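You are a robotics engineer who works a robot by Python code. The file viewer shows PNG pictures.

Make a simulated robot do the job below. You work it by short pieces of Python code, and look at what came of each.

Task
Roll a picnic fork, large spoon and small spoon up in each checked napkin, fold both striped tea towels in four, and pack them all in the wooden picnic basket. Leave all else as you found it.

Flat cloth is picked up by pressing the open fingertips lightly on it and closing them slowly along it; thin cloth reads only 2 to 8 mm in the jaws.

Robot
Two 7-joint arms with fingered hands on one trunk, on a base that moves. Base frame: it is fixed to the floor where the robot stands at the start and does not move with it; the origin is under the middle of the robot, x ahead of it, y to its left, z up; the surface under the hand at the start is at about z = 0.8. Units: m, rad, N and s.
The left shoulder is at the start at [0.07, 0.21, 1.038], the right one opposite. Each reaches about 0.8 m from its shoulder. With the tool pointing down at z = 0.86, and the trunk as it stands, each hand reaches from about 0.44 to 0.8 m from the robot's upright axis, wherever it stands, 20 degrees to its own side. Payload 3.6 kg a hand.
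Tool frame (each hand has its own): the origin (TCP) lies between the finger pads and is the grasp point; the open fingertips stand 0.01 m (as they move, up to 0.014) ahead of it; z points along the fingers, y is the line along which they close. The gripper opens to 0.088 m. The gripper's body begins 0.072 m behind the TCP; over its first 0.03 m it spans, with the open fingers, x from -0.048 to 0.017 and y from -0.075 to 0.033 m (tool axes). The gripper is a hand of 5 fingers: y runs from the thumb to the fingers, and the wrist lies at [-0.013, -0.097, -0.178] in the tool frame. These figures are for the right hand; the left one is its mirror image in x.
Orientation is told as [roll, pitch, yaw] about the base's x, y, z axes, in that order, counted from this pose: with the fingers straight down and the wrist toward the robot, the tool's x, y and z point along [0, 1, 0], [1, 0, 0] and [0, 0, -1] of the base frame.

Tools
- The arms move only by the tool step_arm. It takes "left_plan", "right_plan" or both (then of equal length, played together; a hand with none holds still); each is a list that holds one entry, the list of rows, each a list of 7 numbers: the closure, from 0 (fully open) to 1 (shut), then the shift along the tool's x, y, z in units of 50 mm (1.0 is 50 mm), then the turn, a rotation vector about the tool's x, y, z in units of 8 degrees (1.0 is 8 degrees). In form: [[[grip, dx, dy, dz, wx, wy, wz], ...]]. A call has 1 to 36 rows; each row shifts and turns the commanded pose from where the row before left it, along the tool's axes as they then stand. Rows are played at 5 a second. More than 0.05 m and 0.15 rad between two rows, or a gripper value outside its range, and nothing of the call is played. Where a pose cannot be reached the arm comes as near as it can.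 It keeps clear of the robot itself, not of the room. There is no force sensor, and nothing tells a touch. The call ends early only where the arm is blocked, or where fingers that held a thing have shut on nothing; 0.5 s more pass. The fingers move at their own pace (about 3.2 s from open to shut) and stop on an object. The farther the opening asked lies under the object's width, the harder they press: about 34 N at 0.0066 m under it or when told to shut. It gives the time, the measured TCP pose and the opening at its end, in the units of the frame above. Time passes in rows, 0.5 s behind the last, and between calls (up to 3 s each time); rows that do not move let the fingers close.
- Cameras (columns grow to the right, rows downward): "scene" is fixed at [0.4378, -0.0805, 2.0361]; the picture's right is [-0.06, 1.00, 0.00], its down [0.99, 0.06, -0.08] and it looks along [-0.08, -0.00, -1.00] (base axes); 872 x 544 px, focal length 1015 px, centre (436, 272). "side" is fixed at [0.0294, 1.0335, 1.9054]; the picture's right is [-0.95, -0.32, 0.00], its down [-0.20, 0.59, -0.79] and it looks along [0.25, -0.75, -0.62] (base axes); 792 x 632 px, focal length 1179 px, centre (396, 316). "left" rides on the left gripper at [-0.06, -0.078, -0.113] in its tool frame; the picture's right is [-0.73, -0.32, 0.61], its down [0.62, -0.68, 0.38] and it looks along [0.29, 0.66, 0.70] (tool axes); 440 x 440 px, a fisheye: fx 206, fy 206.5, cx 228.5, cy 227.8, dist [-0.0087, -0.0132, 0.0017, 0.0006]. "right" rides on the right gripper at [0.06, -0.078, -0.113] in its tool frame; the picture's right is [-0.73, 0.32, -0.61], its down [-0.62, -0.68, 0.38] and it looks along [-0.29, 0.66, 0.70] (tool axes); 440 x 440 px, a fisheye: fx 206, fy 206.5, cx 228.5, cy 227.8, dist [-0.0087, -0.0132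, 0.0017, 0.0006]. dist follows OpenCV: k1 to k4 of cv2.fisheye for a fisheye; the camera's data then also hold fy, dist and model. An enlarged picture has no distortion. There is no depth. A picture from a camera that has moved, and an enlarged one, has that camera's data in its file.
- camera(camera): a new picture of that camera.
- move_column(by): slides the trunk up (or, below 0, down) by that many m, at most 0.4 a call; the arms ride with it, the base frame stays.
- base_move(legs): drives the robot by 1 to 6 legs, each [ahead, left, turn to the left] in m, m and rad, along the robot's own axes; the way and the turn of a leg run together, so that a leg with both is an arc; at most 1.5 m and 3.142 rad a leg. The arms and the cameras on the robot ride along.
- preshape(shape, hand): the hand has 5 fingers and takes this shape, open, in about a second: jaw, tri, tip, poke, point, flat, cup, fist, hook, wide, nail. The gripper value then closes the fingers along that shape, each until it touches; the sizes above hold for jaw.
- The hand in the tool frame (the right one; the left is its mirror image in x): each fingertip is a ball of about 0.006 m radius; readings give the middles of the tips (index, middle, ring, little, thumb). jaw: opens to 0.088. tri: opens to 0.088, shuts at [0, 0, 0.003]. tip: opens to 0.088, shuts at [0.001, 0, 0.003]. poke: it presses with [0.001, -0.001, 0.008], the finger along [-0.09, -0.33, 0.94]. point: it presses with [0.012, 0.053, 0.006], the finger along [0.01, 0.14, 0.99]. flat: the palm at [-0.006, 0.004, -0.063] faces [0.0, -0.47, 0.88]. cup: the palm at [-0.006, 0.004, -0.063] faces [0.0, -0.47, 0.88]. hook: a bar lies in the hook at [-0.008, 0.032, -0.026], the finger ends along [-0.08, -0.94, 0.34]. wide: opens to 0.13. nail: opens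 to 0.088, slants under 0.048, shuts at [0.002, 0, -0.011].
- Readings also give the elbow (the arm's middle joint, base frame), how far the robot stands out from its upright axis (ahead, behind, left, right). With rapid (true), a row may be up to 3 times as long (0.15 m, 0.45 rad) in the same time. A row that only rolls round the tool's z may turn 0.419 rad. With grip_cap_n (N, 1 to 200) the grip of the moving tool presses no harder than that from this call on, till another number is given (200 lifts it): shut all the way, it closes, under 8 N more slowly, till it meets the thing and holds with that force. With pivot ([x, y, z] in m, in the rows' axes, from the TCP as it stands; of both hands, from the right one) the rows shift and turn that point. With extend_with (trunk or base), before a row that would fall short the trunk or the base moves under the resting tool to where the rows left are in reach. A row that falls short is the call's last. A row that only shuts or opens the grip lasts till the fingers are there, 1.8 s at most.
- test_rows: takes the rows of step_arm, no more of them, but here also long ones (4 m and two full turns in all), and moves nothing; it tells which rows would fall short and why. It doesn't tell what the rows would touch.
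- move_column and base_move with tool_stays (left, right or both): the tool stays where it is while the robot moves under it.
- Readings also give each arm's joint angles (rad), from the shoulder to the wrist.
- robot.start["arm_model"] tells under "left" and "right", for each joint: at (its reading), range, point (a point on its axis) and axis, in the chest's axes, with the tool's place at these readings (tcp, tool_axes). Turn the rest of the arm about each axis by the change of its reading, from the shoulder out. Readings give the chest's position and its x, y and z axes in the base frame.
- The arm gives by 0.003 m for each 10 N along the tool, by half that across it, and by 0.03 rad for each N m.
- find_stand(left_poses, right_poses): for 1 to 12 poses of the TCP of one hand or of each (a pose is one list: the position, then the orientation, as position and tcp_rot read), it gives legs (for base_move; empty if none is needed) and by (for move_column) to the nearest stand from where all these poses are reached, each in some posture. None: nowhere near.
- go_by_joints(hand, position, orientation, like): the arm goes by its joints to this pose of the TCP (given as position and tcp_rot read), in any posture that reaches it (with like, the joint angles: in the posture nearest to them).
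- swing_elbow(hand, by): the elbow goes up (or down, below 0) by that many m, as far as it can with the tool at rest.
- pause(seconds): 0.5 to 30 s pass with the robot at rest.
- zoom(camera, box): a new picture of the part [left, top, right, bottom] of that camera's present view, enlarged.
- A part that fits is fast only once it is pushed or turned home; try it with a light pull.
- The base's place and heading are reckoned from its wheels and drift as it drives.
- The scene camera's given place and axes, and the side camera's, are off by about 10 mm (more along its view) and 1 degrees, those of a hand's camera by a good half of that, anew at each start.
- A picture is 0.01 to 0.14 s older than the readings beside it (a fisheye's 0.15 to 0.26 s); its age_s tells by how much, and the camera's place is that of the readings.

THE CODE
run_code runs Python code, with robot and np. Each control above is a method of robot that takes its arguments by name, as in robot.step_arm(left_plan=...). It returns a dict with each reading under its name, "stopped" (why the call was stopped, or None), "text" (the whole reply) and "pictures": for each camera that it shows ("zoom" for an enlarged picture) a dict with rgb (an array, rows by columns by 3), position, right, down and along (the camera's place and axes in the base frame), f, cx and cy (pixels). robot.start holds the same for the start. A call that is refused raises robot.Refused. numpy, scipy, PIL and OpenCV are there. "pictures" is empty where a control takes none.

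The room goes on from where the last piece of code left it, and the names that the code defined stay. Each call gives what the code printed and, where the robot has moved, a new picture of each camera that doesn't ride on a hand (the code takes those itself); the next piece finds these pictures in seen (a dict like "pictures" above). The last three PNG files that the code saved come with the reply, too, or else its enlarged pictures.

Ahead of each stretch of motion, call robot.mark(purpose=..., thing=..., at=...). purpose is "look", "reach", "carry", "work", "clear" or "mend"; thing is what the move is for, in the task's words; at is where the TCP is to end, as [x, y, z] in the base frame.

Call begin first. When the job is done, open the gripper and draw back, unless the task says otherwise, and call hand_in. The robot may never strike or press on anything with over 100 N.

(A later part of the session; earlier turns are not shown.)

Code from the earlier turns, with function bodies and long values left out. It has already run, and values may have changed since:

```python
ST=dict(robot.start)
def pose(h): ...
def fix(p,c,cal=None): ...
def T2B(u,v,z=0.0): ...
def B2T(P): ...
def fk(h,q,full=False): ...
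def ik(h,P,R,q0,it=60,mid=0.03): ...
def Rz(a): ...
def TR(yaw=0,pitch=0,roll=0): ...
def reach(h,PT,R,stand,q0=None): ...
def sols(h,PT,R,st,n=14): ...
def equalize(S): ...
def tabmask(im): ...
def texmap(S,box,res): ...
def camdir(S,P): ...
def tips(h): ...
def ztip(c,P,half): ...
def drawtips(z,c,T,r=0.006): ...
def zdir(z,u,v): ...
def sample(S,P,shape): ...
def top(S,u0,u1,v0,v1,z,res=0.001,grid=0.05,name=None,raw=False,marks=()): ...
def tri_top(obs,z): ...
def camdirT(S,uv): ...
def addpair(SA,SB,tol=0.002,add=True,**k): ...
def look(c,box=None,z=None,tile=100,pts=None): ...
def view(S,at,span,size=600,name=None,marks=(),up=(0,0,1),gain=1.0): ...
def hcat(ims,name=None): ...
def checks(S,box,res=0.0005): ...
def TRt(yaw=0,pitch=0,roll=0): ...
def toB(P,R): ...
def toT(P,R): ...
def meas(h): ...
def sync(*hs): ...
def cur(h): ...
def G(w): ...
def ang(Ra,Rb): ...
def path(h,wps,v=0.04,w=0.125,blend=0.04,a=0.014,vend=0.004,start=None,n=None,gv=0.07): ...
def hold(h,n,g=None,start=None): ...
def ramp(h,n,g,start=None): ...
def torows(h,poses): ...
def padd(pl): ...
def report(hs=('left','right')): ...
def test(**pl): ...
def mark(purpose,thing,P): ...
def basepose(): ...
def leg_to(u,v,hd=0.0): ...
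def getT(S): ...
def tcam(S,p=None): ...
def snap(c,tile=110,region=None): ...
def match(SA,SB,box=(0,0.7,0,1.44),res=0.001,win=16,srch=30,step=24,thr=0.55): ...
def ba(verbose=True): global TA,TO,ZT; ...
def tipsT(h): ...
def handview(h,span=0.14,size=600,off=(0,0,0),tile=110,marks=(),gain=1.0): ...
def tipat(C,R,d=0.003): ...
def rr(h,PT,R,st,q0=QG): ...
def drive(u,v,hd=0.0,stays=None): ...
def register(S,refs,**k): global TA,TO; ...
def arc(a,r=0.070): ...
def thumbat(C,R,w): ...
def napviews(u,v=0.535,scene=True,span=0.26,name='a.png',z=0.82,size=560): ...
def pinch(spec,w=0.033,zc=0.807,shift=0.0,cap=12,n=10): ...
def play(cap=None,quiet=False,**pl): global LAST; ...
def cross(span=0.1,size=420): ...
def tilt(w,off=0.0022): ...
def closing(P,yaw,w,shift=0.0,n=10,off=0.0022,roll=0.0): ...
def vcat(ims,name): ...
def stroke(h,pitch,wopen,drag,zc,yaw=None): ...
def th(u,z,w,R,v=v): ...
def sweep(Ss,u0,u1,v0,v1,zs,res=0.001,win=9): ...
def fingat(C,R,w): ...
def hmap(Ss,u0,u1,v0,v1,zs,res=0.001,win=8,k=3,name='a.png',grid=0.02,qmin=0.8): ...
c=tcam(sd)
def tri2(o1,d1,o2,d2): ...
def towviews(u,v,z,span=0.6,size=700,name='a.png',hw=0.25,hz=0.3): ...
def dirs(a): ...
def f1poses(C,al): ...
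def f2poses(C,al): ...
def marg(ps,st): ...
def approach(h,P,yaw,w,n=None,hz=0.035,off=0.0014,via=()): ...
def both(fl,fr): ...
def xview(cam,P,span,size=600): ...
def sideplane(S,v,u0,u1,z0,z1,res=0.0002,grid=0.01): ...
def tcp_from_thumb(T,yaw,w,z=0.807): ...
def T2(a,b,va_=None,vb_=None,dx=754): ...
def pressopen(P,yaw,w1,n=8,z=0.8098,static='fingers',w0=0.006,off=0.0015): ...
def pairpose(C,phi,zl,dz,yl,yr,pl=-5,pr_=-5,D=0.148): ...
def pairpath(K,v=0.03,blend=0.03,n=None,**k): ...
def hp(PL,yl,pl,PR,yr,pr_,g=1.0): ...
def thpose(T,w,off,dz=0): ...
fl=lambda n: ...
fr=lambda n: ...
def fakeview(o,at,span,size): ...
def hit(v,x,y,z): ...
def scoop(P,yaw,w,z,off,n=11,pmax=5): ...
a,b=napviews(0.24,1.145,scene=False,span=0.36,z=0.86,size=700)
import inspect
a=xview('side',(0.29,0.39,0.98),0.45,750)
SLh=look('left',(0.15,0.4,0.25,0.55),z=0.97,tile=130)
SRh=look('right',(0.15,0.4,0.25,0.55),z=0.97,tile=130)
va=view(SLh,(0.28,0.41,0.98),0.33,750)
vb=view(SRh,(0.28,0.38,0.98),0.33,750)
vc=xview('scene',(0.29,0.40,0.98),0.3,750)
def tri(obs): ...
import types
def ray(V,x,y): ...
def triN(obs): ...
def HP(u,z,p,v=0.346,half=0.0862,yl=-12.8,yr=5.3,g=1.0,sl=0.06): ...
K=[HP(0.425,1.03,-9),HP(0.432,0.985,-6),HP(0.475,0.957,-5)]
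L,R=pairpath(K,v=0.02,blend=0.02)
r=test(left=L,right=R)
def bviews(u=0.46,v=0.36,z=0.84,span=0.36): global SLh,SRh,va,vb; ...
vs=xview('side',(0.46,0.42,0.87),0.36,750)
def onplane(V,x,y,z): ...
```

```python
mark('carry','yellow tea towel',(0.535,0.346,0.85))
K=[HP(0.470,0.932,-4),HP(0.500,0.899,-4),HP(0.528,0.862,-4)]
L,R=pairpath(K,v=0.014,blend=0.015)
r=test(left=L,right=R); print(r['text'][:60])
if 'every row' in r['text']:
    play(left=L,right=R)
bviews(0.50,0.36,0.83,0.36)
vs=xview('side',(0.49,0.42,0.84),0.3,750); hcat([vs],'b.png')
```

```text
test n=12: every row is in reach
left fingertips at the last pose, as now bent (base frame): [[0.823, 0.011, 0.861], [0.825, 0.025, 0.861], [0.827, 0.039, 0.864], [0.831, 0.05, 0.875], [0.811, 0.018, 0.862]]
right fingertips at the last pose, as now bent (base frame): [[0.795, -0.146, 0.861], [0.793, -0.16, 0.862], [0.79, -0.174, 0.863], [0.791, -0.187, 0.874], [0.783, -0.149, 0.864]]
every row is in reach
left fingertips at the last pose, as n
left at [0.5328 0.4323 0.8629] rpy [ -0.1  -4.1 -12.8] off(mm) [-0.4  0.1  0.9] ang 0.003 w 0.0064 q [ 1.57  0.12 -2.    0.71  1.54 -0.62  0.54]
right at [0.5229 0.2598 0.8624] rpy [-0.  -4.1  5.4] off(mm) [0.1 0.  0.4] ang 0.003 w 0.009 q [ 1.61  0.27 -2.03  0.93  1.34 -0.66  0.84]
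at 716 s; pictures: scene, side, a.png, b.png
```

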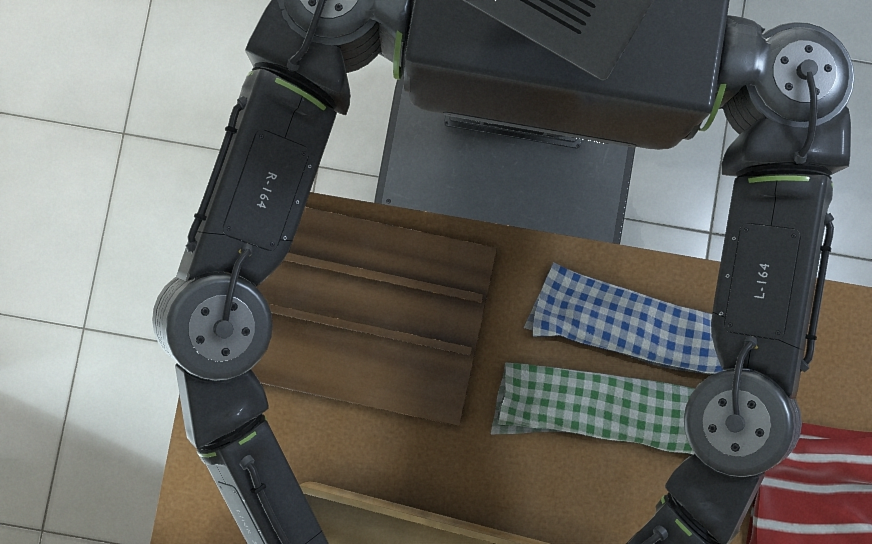

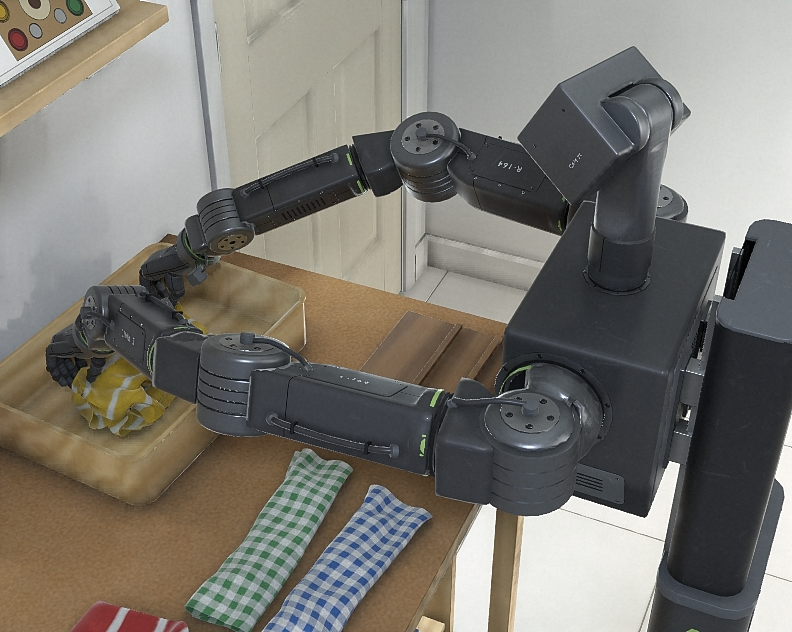

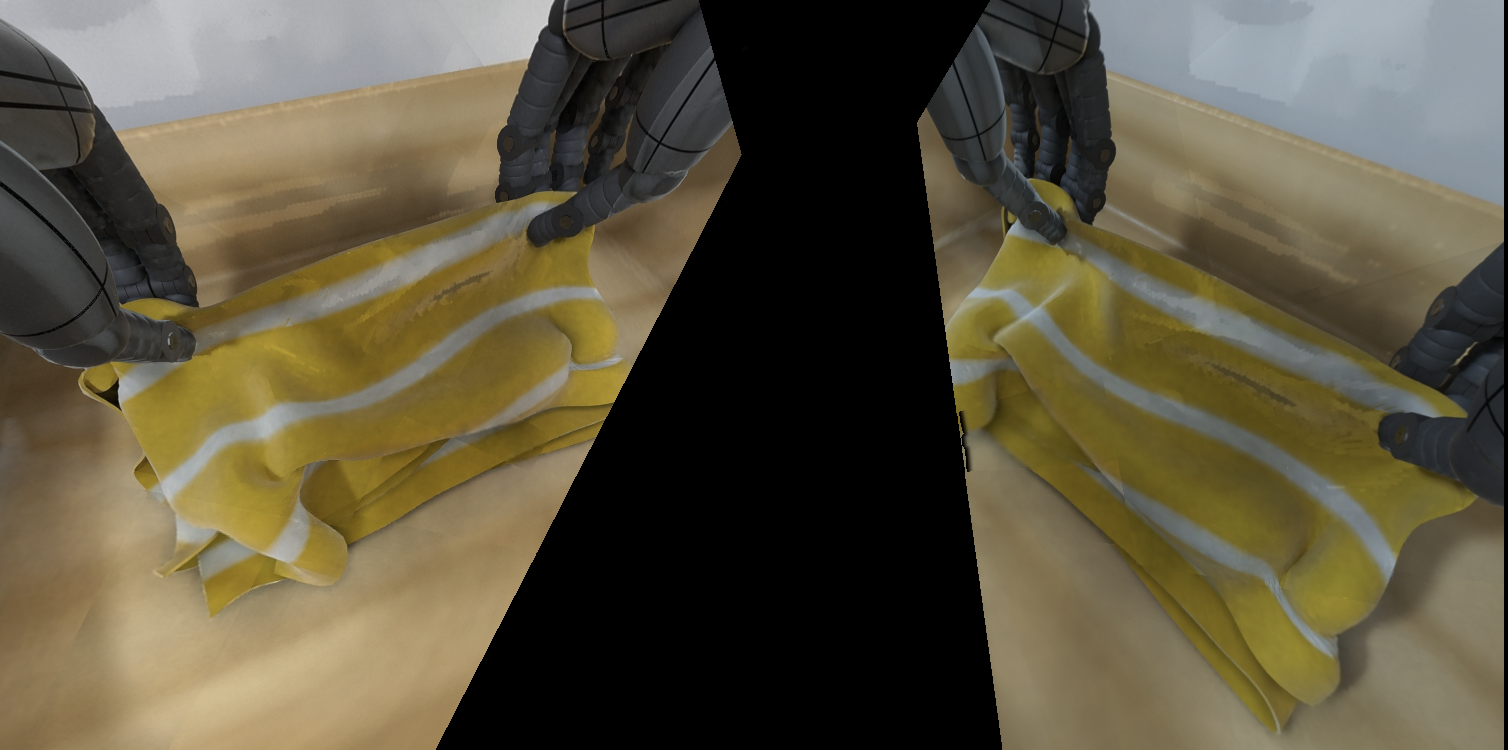

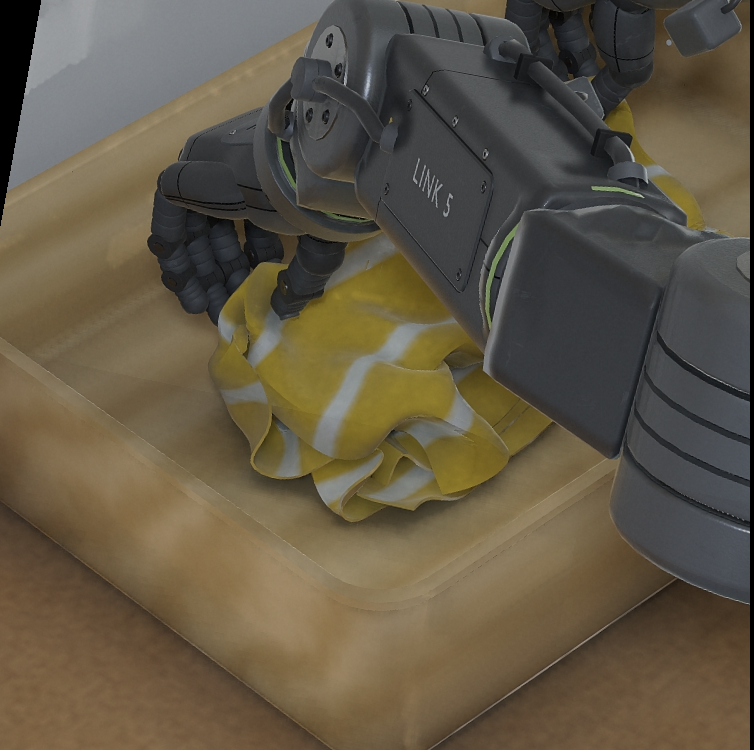

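```python
mark('work','yellow tea towel',(0.572,0.346,0.878))
K=[HP(0.548,0.882,-9),HP(0.572,0.878,-16)]
L,R=pairpath(K,v=0.012,blend=0.015)
r=test(left=L,right=R); print(r['text'][:200])
if 'every row' in r['text']:
    play(left=L,right=R)
bviews(0.52,0.36,0.83,0.36)
vs=xview('side',(0.51,0.42,0.84),0.3,750); hcat([vs],'b.png')
```

```text
test n=8: every row is in reach
left fingertips at the last pose, as now bent (base frame): [[0.867, 0.006, 0.88], [0.869, 0.02, 0.879], [0.87, 0.035, 0.881], [0.872, 0.047, 0.892], [0.855, 0.013, 0.878]]
right fingertips at the last pose, as now bent (base frame): [[0.839, -0.151, 0.879], [0.837, -0.165, 0.88], [0.834, -0.179, 0.88], [0.832, -0.192, 0.891], [0.827, -0.154, 0.88]]
every row is in reach
left fingertips at the last pose, as now bent (base frame): [[0.867, 0.006, 0.88], [0.869, 0.02, 0.879], [0.87, 0.035, 0.881], [0.872, 0.047, 0.892], [0.855, 0.013, 0.878]]
right
left at [0.5764 0.4329 0.8793] rpy [  0.  -15.9 -13. ] off(mm) [-0.8  0.7  1.3] ang 0.003 w 0.0064 q [ 1.51  0.06 -1.96  0.53  1.48 -0.44  0.5 ]
right at [0.5668 0.2605 0.8791] rpy [ -0.2 -16.1   5.5] off(mm) [-0.   0.7  1.1] ang 0.005 w 0.009 q [ 1.58  0.22 -2.04  0.81  1.11 -0.5   1.  ]
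at 719 s; pictures: scene, side, a.png, b.png
```

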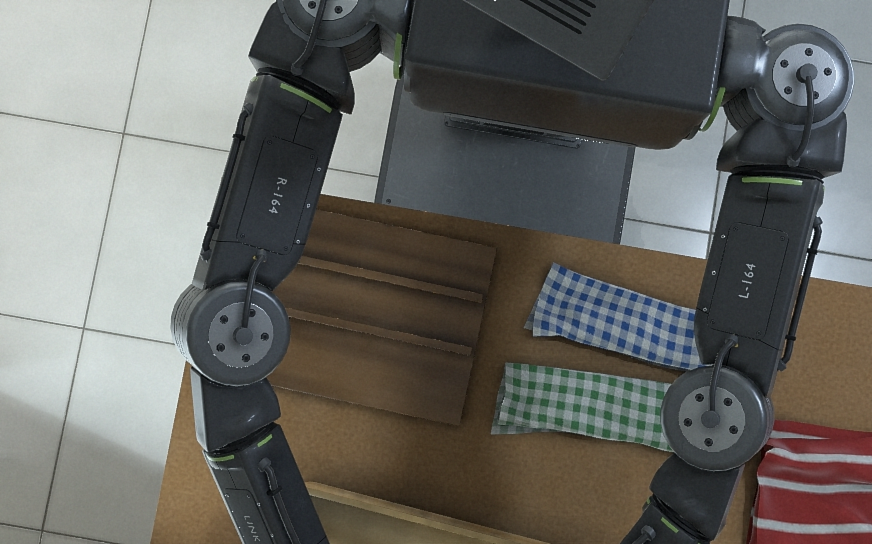

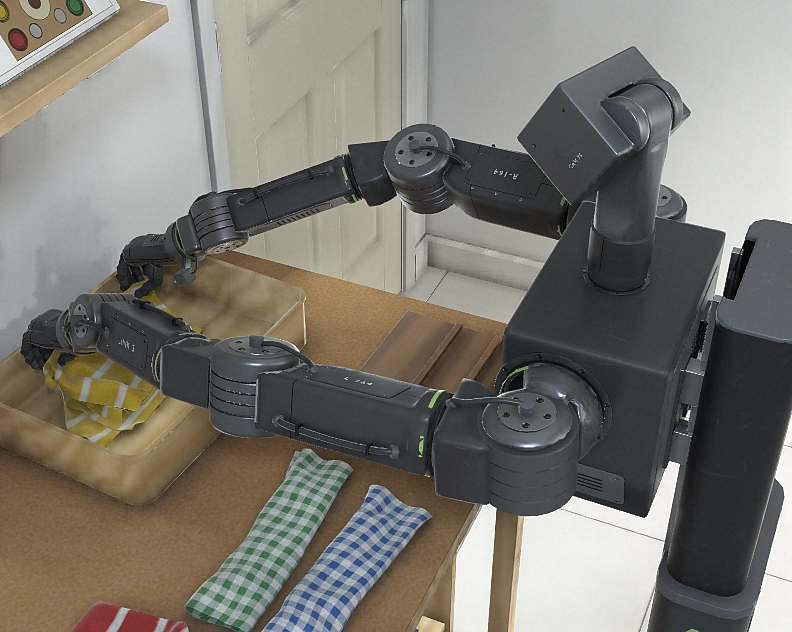

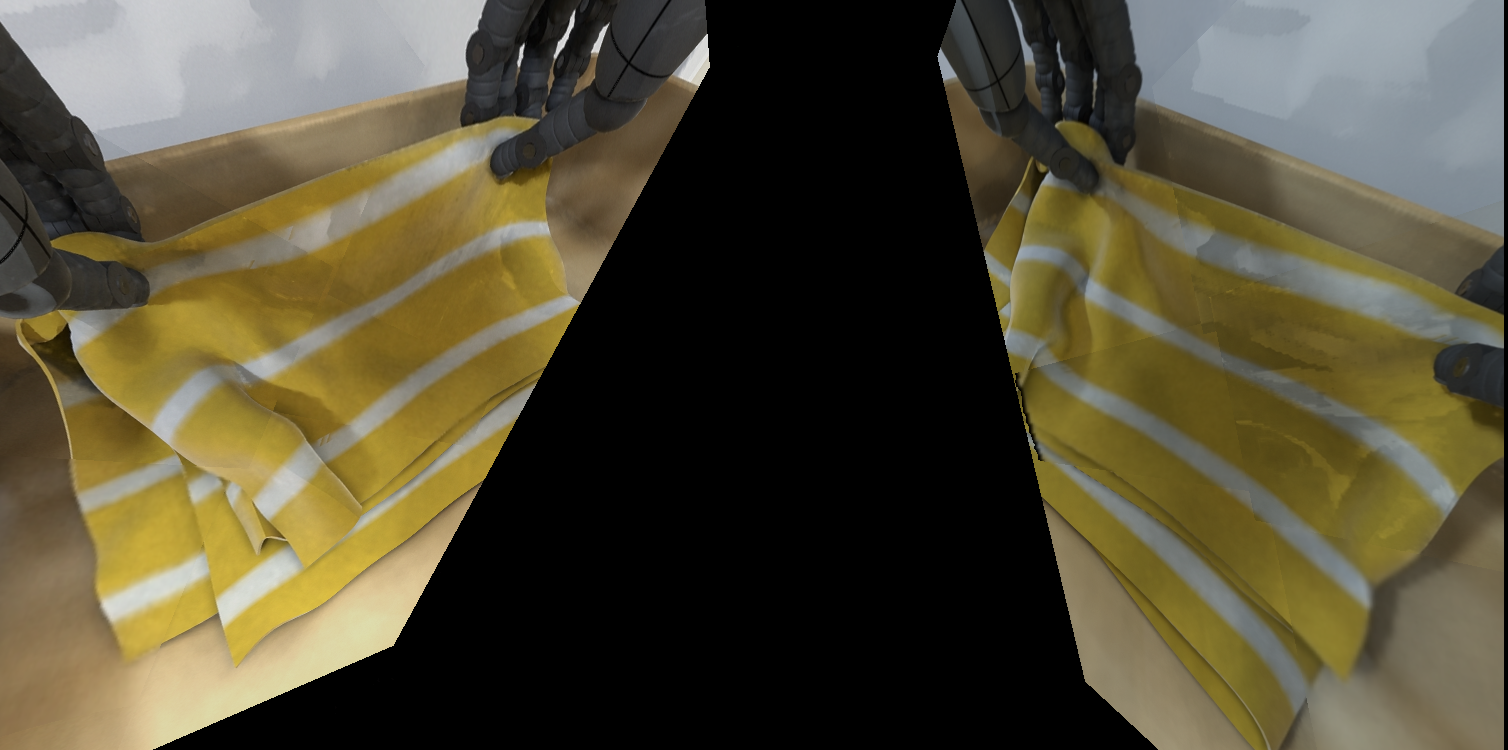

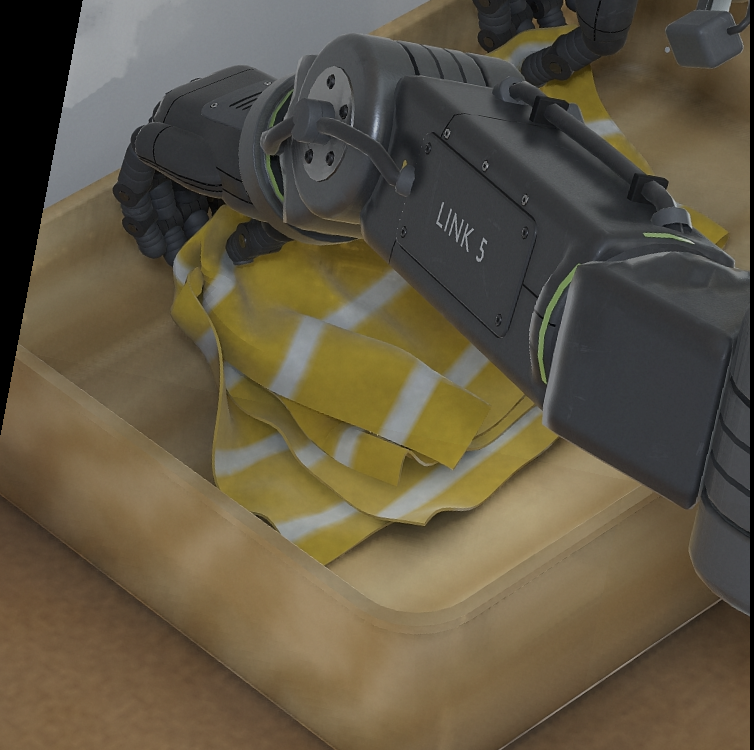

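```python
SLh=look('left',(0.40,0.60,0.33,0.55),z=0.82,tile=90)
SRh=look('right',(0.40,0.60,0.2,0.55),z=0.82,tile=90)
va=view(SLh,(0.49,0.44,0.825),0.2,750); vb=xview('side',(0.49,0.44,0.825),0.2,750)
hcat([va,vb],'a.png')
top(SLh,0.38,0.62,0.28,0.56,0.816,0.0003,0.01,'b.png')
```

```text
at 719 s; pictures: a.png, b.png
```

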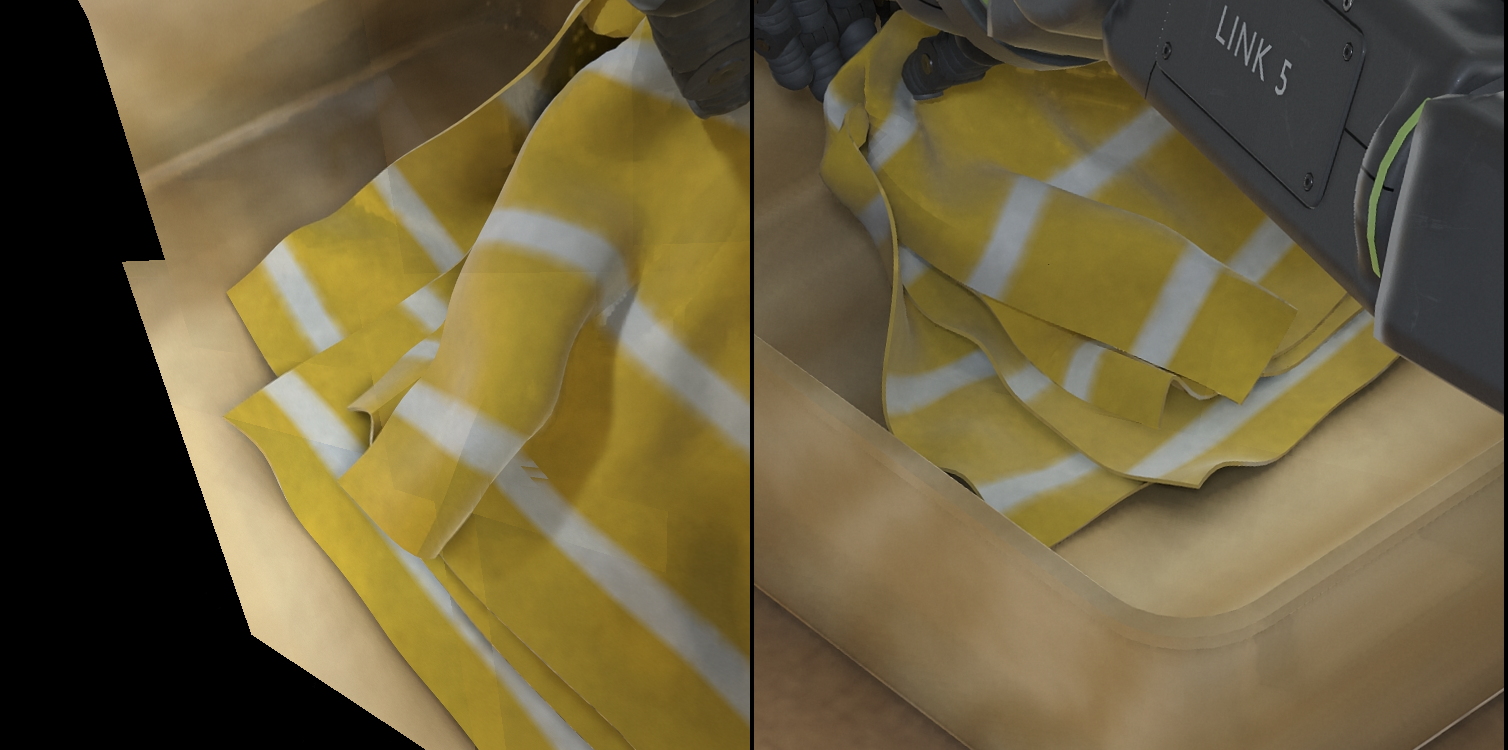

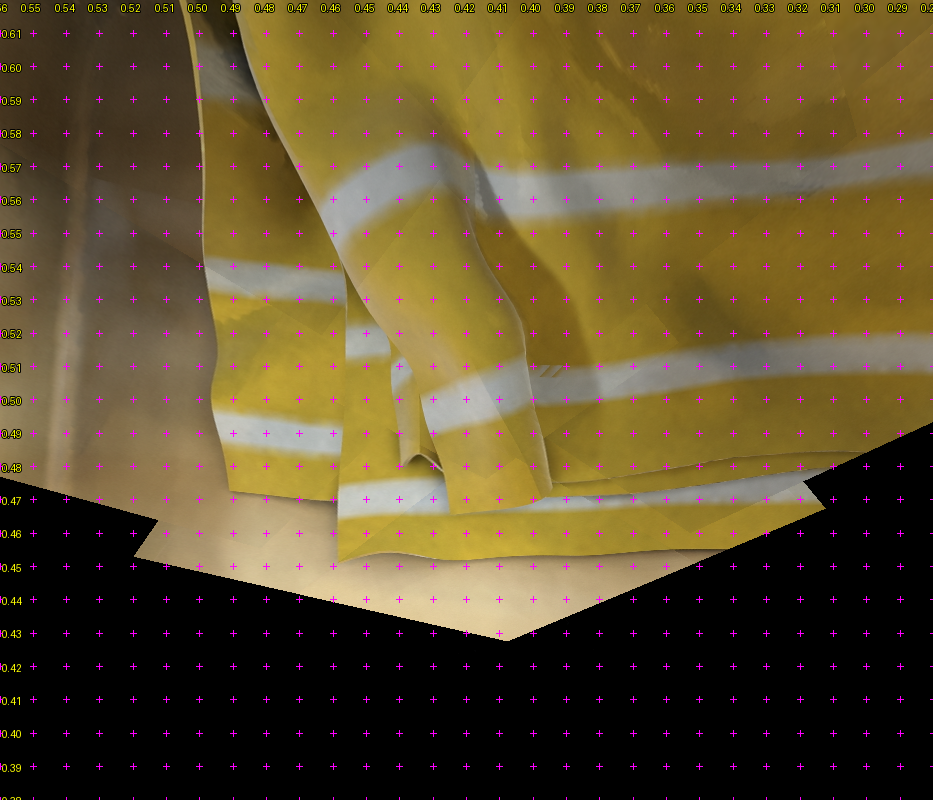

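```python
mark('carry','yellow tea towel',(0.577,0.346,0.83))
K=[HP(0.576,0.852,-18),HP(0.577,0.830,-19)]
L,R=pairpath(K,v=0.012,blend=0.01)
r=test(left=L,right=R); print(r['text'][:40])
if 'every row' in r['text']:
    play(left=L,right=R)
    mark('clear','yellow tea towel',(0.53,0.346,0.92))
    K=[HP(0.572,0.832,-19,g=G(0.018)),HP(0.565,0.838,-19,g=G(0.034))]
    L,R=pairpath(K,v=0.003,blend=0.002)
    print(len(L))
    play(left=L,right=R)
    K=[HP(0.562,0.875,-17,g=G(0.036)),HP(0.53,0.92,-10,g=G(0.036))]
    L,R=pairpath(K,v=0.018,blend=0.02)
    play(left=L,right=R)
bviews(0.53,0.36,0.82,0.36)
vs=xview('side',(0.52,0.42,0.82),0.3,750); hcat([vs],'b.png')
top(SLh,0.40,0.66,0.18,0.56,0.816,0.0004,0.01,'c.png')
```

```text
test n=8: every row is in reach
left fingertips at the last pose, as now bent (base frame): [[0.872, 0.005, 0.832], [0.874, 0.02, 0.831], [0.875, 0.034, 0.833], [0.876, 0.046, 0.844], [0.86, 0.013, 0.83]]
right fingertips at the last pose, as now bent (base frame): [[0.844, -0.151, 0.832], [0.842, -0.165, 0.832], [0.839, -0.179, 0.832], [0.837, -0.192, 0.843], [0.832, -0.154, 0.832]]
every row is in reach
left fingertips at
left at [0.5802 0.432  0.8307] rpy [  0.1 -18.9 -12.9] off(mm) [-2.  -0.2  0.7] ang 0.003 w 0.0064 q [ 1.24 -0.09 -0.85  0.22  0.71 -0.42  0.08]
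right at [0.5713 0.2602 0.8321] rpy [  0.1 -19.1   5.1] off(mm) [-0.6  0.4  2.1] ang 0.003 w 0.009 q [ 1.46  0.18 -2.02  0.7   0.91 -0.41  1.15]
8
left at [0.5691 0.4328 0.8391] rpy [  0.1 -18.8 -12.9] off(mm) [-1.1  0.6  1.1] ang 0.004 w 0.0328 q [ 1.17  0.08 -1.03  0.61  0.6  -0.56  0.4 ]
right at [0.5591 0.2603 0.8394] rpy [  0.1 -19.    5. ] off(mm) [-0.7  0.5  1.4] ang 0.004 w 0.0333 q [ 1.49  0.25 -2.    0.86  0.78 -0.47  1.27]
left at [0.5339 0.4327 0.9214] rpy [ -0.1 -10.  -12.8] off(mm) [-1.3  0.5  1.4] ang 0.002 w 0.035 q [ 1.26  0.19 -1.    0.94  0.69 -1.    0.44]
right at [0.5236 0.2598 0.9217] rpy [ -0.1 -10.    5.3] off(mm) [-1.2  0.   1.7] ang 0.002 w 0.0353 q [ 1.71  0.35 -1.99  1.11  1.17 -0.7   0.99]
at 729 s; pictures: scene, side, a.png, b.png, c.png
```

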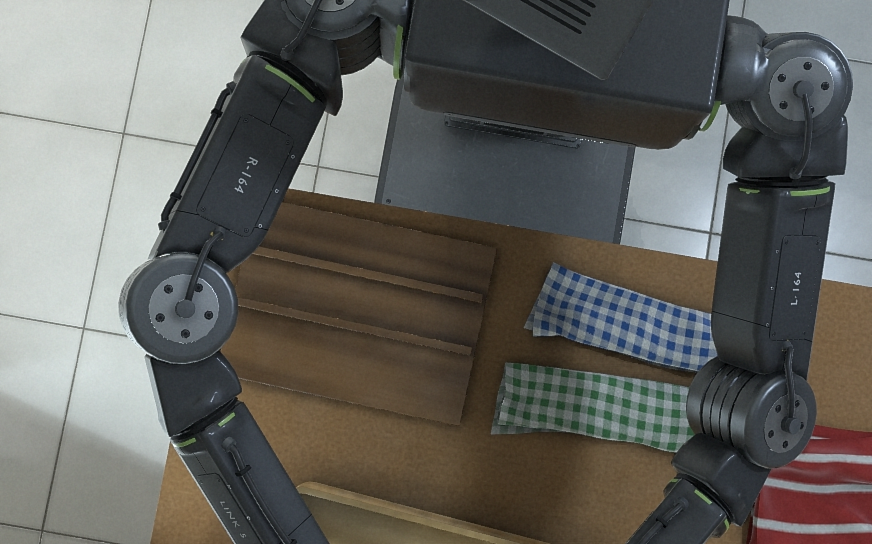

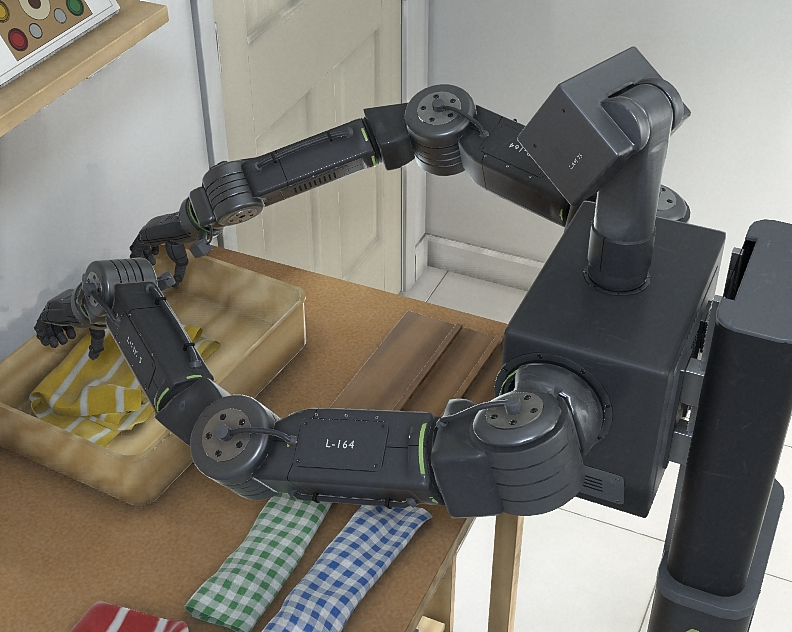

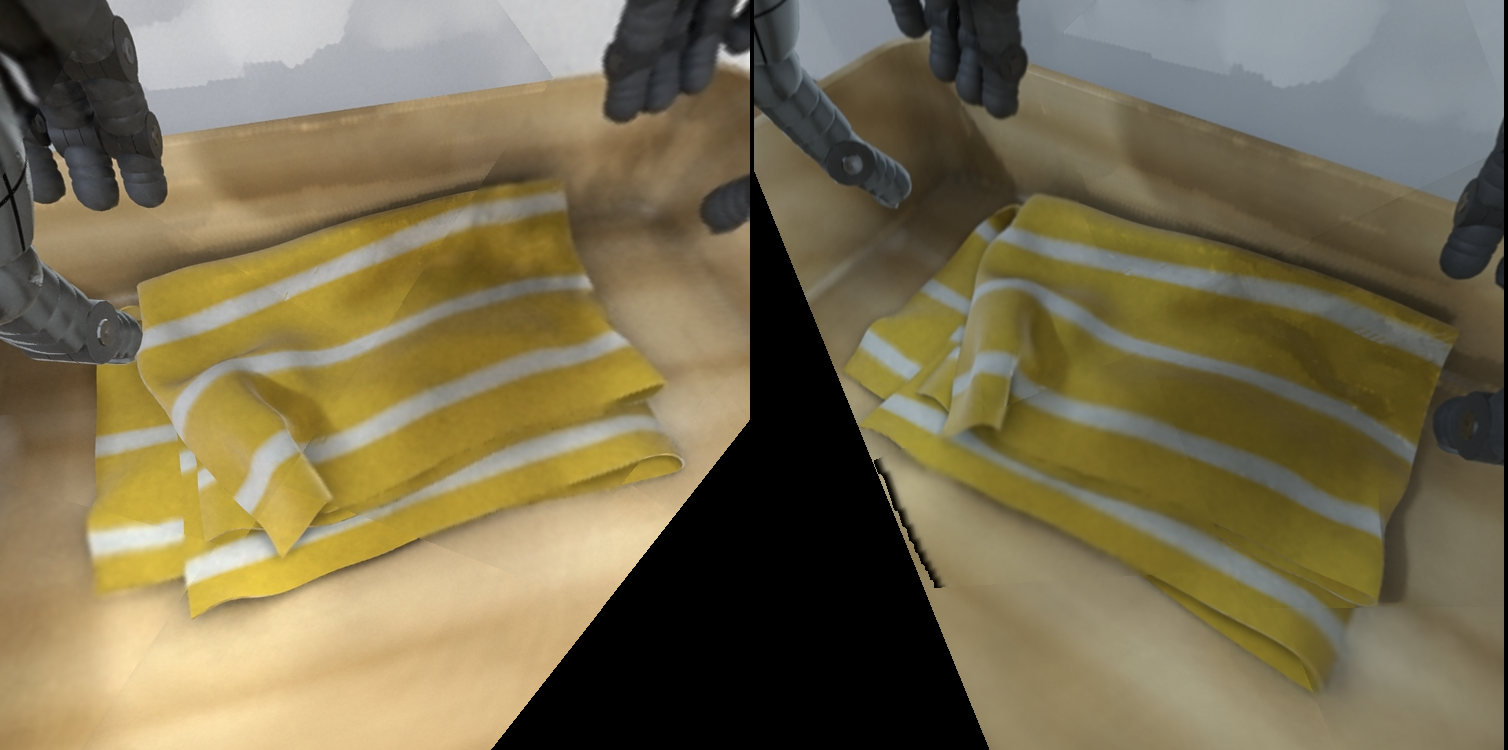

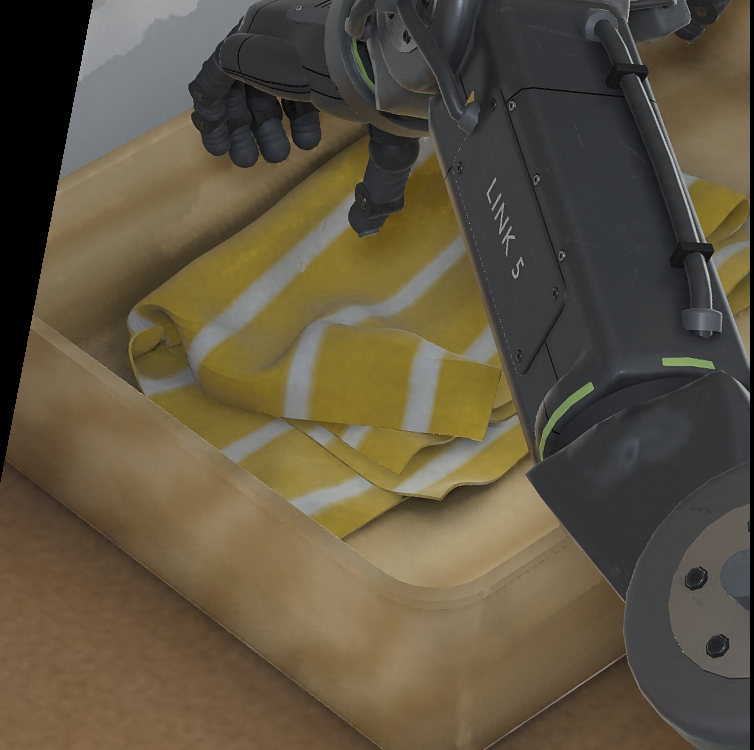

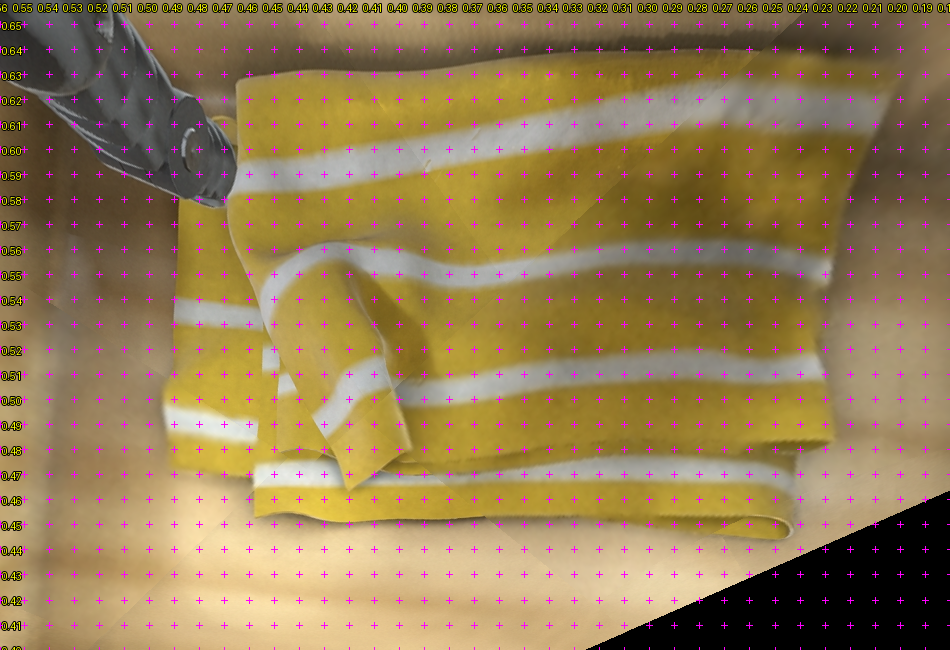

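```python
d=754
print('top corner',triN([(va,(283,555)),(vb,(943-d,437)),(vs,(484,440))]))
print('crest hem',triN([(va,(332,498)),(vb,(1002-d,430)),(vs,(501,369))]))
print('crest stripe1',triN([(va,(290,437)),(vb,(1012-d,362)),(vs,(428,343))]))
print('edge stripe1',triN([(va,(243,507)),(vb,(955-d,388)),(vs,(418,430))]))
print('edge stripe2',triN([(va,(178,420)),(vb,(973-d,298)),(vs,(297,416))]))
print('2nd corner',triN([(va,(205,541)),(vb,(917-d,395)),(vs,(402,474))]))
print('3rd corner',triN([(va,(192,617)),(vb,(862-d,427)),(vs,(440,498))]))
print('bottom corner',triN([(va,(97,594)),(vb,(846-d,374))]))
print('base of ridge',triN([(va,(312,524)),(vb,(1003-d,428))]))
print('top right corner',triN([(va,(663,385)),(vb,(1378-d,604))]))
hmap([SLh,SRh],0.43,0.63,0.22,0.51,np.arange(0.805,0.86,0.001),'a.png')
a=view(SRh,(0.49,0.42,0.825),0.13,750); b=view(SLh,(0.49,0.42,0.825),0.13,750); c=xview('side',(0.49,0.42,0.825),0.13,750)
hcat([b,a,c],'b.png')
```

```text
top corner (array([0.4635, 0.4197, 0.8197]), [0.0005, 0.001, 0.0015])
crest hem (array([0.476 , 0.3942, 0.8317]), [0.0014, 0.0011, 0.0006])
crest stripe1 (array([0.5043, 0.4054, 0.8365]), [0.0003, 0.0003, 0.0004])
edge stripe1 (array([0.4874, 0.4315, 0.8182]), [0.0007, 0.0004, 0.0011])
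edge stripe2 (array([0.5348, 0.4545, 0.817 ]), [0.0027, 0.0035, 0.0053])
2nd corner (array([0.4792, 0.45  , 0.8119]), [0.0019, 0.0006, 0.0013])
3rd corner (array([0.4525, 0.4565, 0.8194]), [0.0009, 0.0002, 0.0007])
bottom corner (array([0.4761, 0.4991, 0.8011]), [0.0009, 0.0009])
base of ridge (array([0.4806, 0.4067, 0.8025]), [0.0044, 0.0044])
top right corner (array([0.4814, 0.2327, 0.8206]), [0.0004, 0.0004])
Traceback (most recent call last):
  File "code257", line 12, in <module>
    hmap([SLh,SRh],0.43,0.63,0.22,0.51,np.arange(0.805,0.86,0.001),'a.png')
    ~~~~^^^^^^^^^^^^^^^^^^^^^^^^^^^^^^^^^^^^^^^^^^^^^^^^^^^^^^^^^^^^^^^^^^^
  File "code141", line 12, in hmap
    Z,Q,I=sweep(Ss,u0,u1,v0,v1,zs,res=res,win=win)
          ~~~~~^^^^^^^^^^^^^^^^^^^^^^^^^^^^^^^^^^^
  File "code139", line 7, in sweep
    A=[np.asarray(top(S,u0,u1,v0,v1,z,res=res,raw=True)) if not isinstance(top(S,u0,u0+0.01,v0,v0+0.01,z,res=res,raw=True),tuple) else np.asarray(top(S,u0,u1,v0,v1,z,res=res,raw=True)[0]) for S in Ss]
                                                                           ~~~^^^^^^^^^^^^^^^^^^^^^^^^^^^^^^^^^^^^^^^^^^^^
  File "code14", line 20, in top
    us=u1-np.arange(int(round((u1-u0)/res)))*res; vs=v1-np.arange(int(round((v1-v0)/res)))*res
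                              ~~~~~~~^~~~
TypeError: unsupported operand type(s) for /: 'float' and 'str'
at 729 s; pictures: none, as the robot has not moved
```

```python
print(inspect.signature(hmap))
hmap([SLh,SRh],0.43,0.63,0.22,0.51,np.arange(0.803,0.86,0.001),name='a.png')
a=view(SRh,(0.49,0.42,0.825),0.13,750); b=view(SLh,(0.49,0.42,0.825),0.13,750); c=xview('side',(0.49,0.42,0.825),0.13,750)
hcat([b,a,c],'b.png')
```

```text
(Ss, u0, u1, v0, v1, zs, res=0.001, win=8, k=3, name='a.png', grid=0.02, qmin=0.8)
at 729 s; pictures: a.png
```

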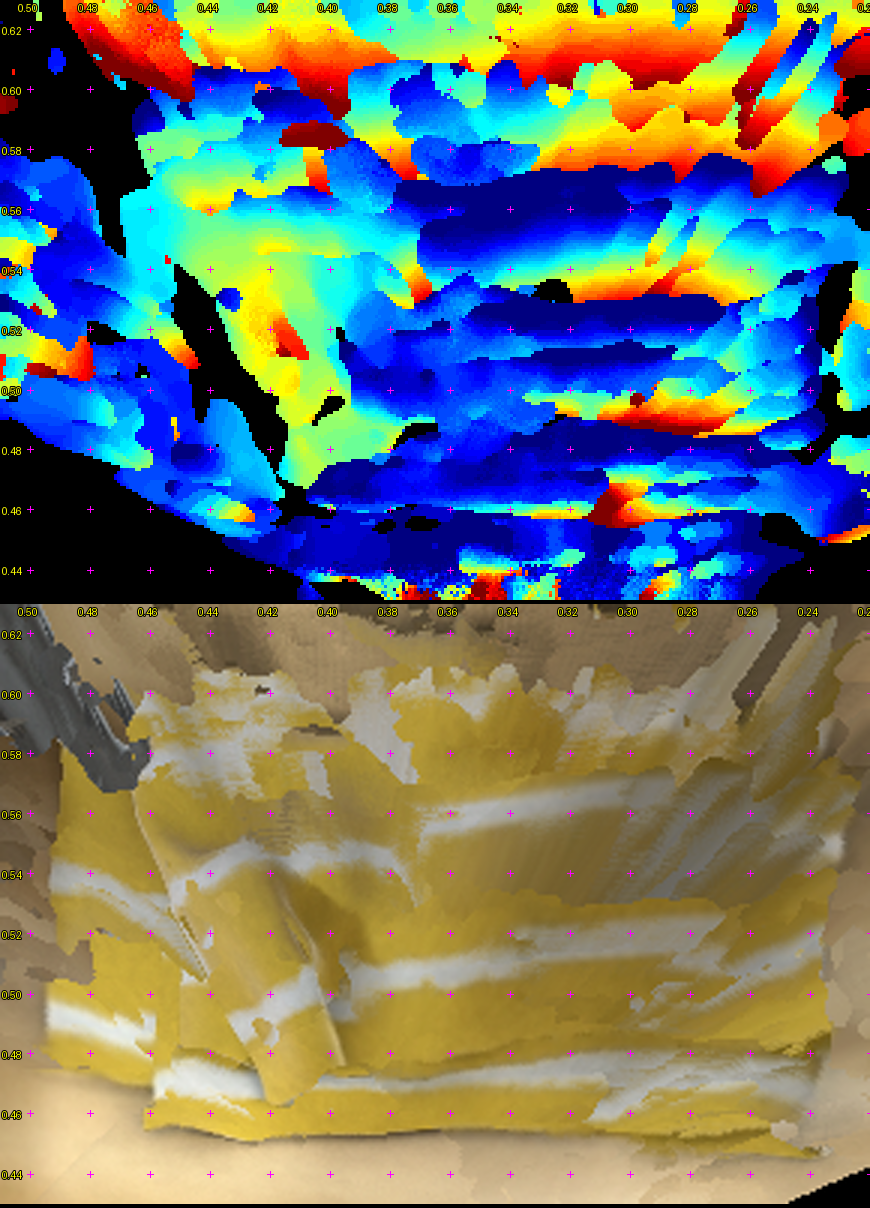

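```python
print({k:np.round(B2T(np.array(v)),3) for k,v in ST.items() if 'elbow' in k} if isinstance(ST,dict) else ST)
g=G(0.036)
mark('mend','yellow tea towel',(0.511,0.47,0.823))
fl=lambda n: path('left',[((0.51,0.385,0.885),TRt(-6,-3,0),g),((0.508,0.365,0.85),TRt(-5,0,0),g),((0.508,0.366,0.826),TRt(-5,0,0),g)],v=0.016,blend=0.015,n=n)
fr=lambda n: path('right',[((0.47,0.20,0.97),TRt(5,-8,0),g),((0.42,0.185,1.0),TRt(5,-8,0),g)],v=0.025,blend=0.03,n=n)
L,R=both(fl,fr)
r=test(left=L,right=R); print(r['text'][:40])
if 'every row' in r['text']:
    play(left=L,right=R)
    L=path('left',[((0.509,0.42,0.824),TRt(-5,0,0),g),((0.511,0.465,0.823),TRt(-5,0,0),g)],v=0.008,blend=0.01)
    r=test(left=L); print(r['text'][:40])
    if 'every row' in r['text']: play(left=L)
SLh=look('left',(0.44,0.60,0.35,0.53),z=0.82,tile=90)
SRh=look('right',(0.44,0.60,0.22,0.53),z=0.82,tile=90)
a=view(SRh,(0.50,0.44,0.82),0.2,750); b=view(SLh,(0.50,0.44,0.82),0.2,750); c=xview('side',(0.50,0.44,0.82),0.2,750)
hcat([b,a],'a.png'); hcat([c],'b.png')
```

```text
{'left_elbow': array([0.156, 0.614, 1.041]), 'right_elbow': array([0.159, 0.077, 1.15 ])}
test n=9: every row is in reach
left fingertips at the last pose, as now bent (base frame): [[0.804, -0.053, 0.824], [0.807, -0.039, 0.824], [0.81, -0.026, 0.827], [0.814, -0.013, 0.837], [0.758, -0.039, 0.824]]
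right fingertips at the last pose, as now bent (base frame): [[0.699, -0.21, 1.001], [0.698, -0.225, 1.001], [0.698, -0.238, 1.004], [0.698, -0.251, 1.015], [0.651, -0.215, 0.996]]
every row is in reach
left fingertips at
left at [0.5073 0.3671 0.827 ] rpy [ 0.1 -0.3 -5. ] off(mm) [-0.7  1.1  1. ] ang 0.005 w 0.035 q [ 1.27 -0.07 -1.24  0.57  0.74 -0.95  0.65]
right at [0.4192 0.1848 1.0011] rpy [-0.2 -8.3  5.3] off(mm) [-0.8 -0.2  1.1] ang 0.008 w 0.0353 q [ 1.98  0.78 -1.99  1.72  1.15 -0.91  1.06]
test n=13: every row is in reach
left fingertips at the last pose, as now bent (base frame): [[0.818, 0.045, 0.821], [0.82, 0.059, 0.821], [0.824, 0.072, 0.824], [0.828, 0.085, 0.834], [0.772, 0.059, 0.821]]
every row is in reach
left fingertips at
left at [0.5104 0.4659 0.8242] rpy [ 0.1 -0.2 -5. ] off(mm) [-0.6  0.9  1.2] ang 0.004 w 0.035 q [ 1.23  0.22 -1.24  0.84  0.81 -0.96  0.6 ]
at 736 s; pictures: scene, side, a.png, b.png
```

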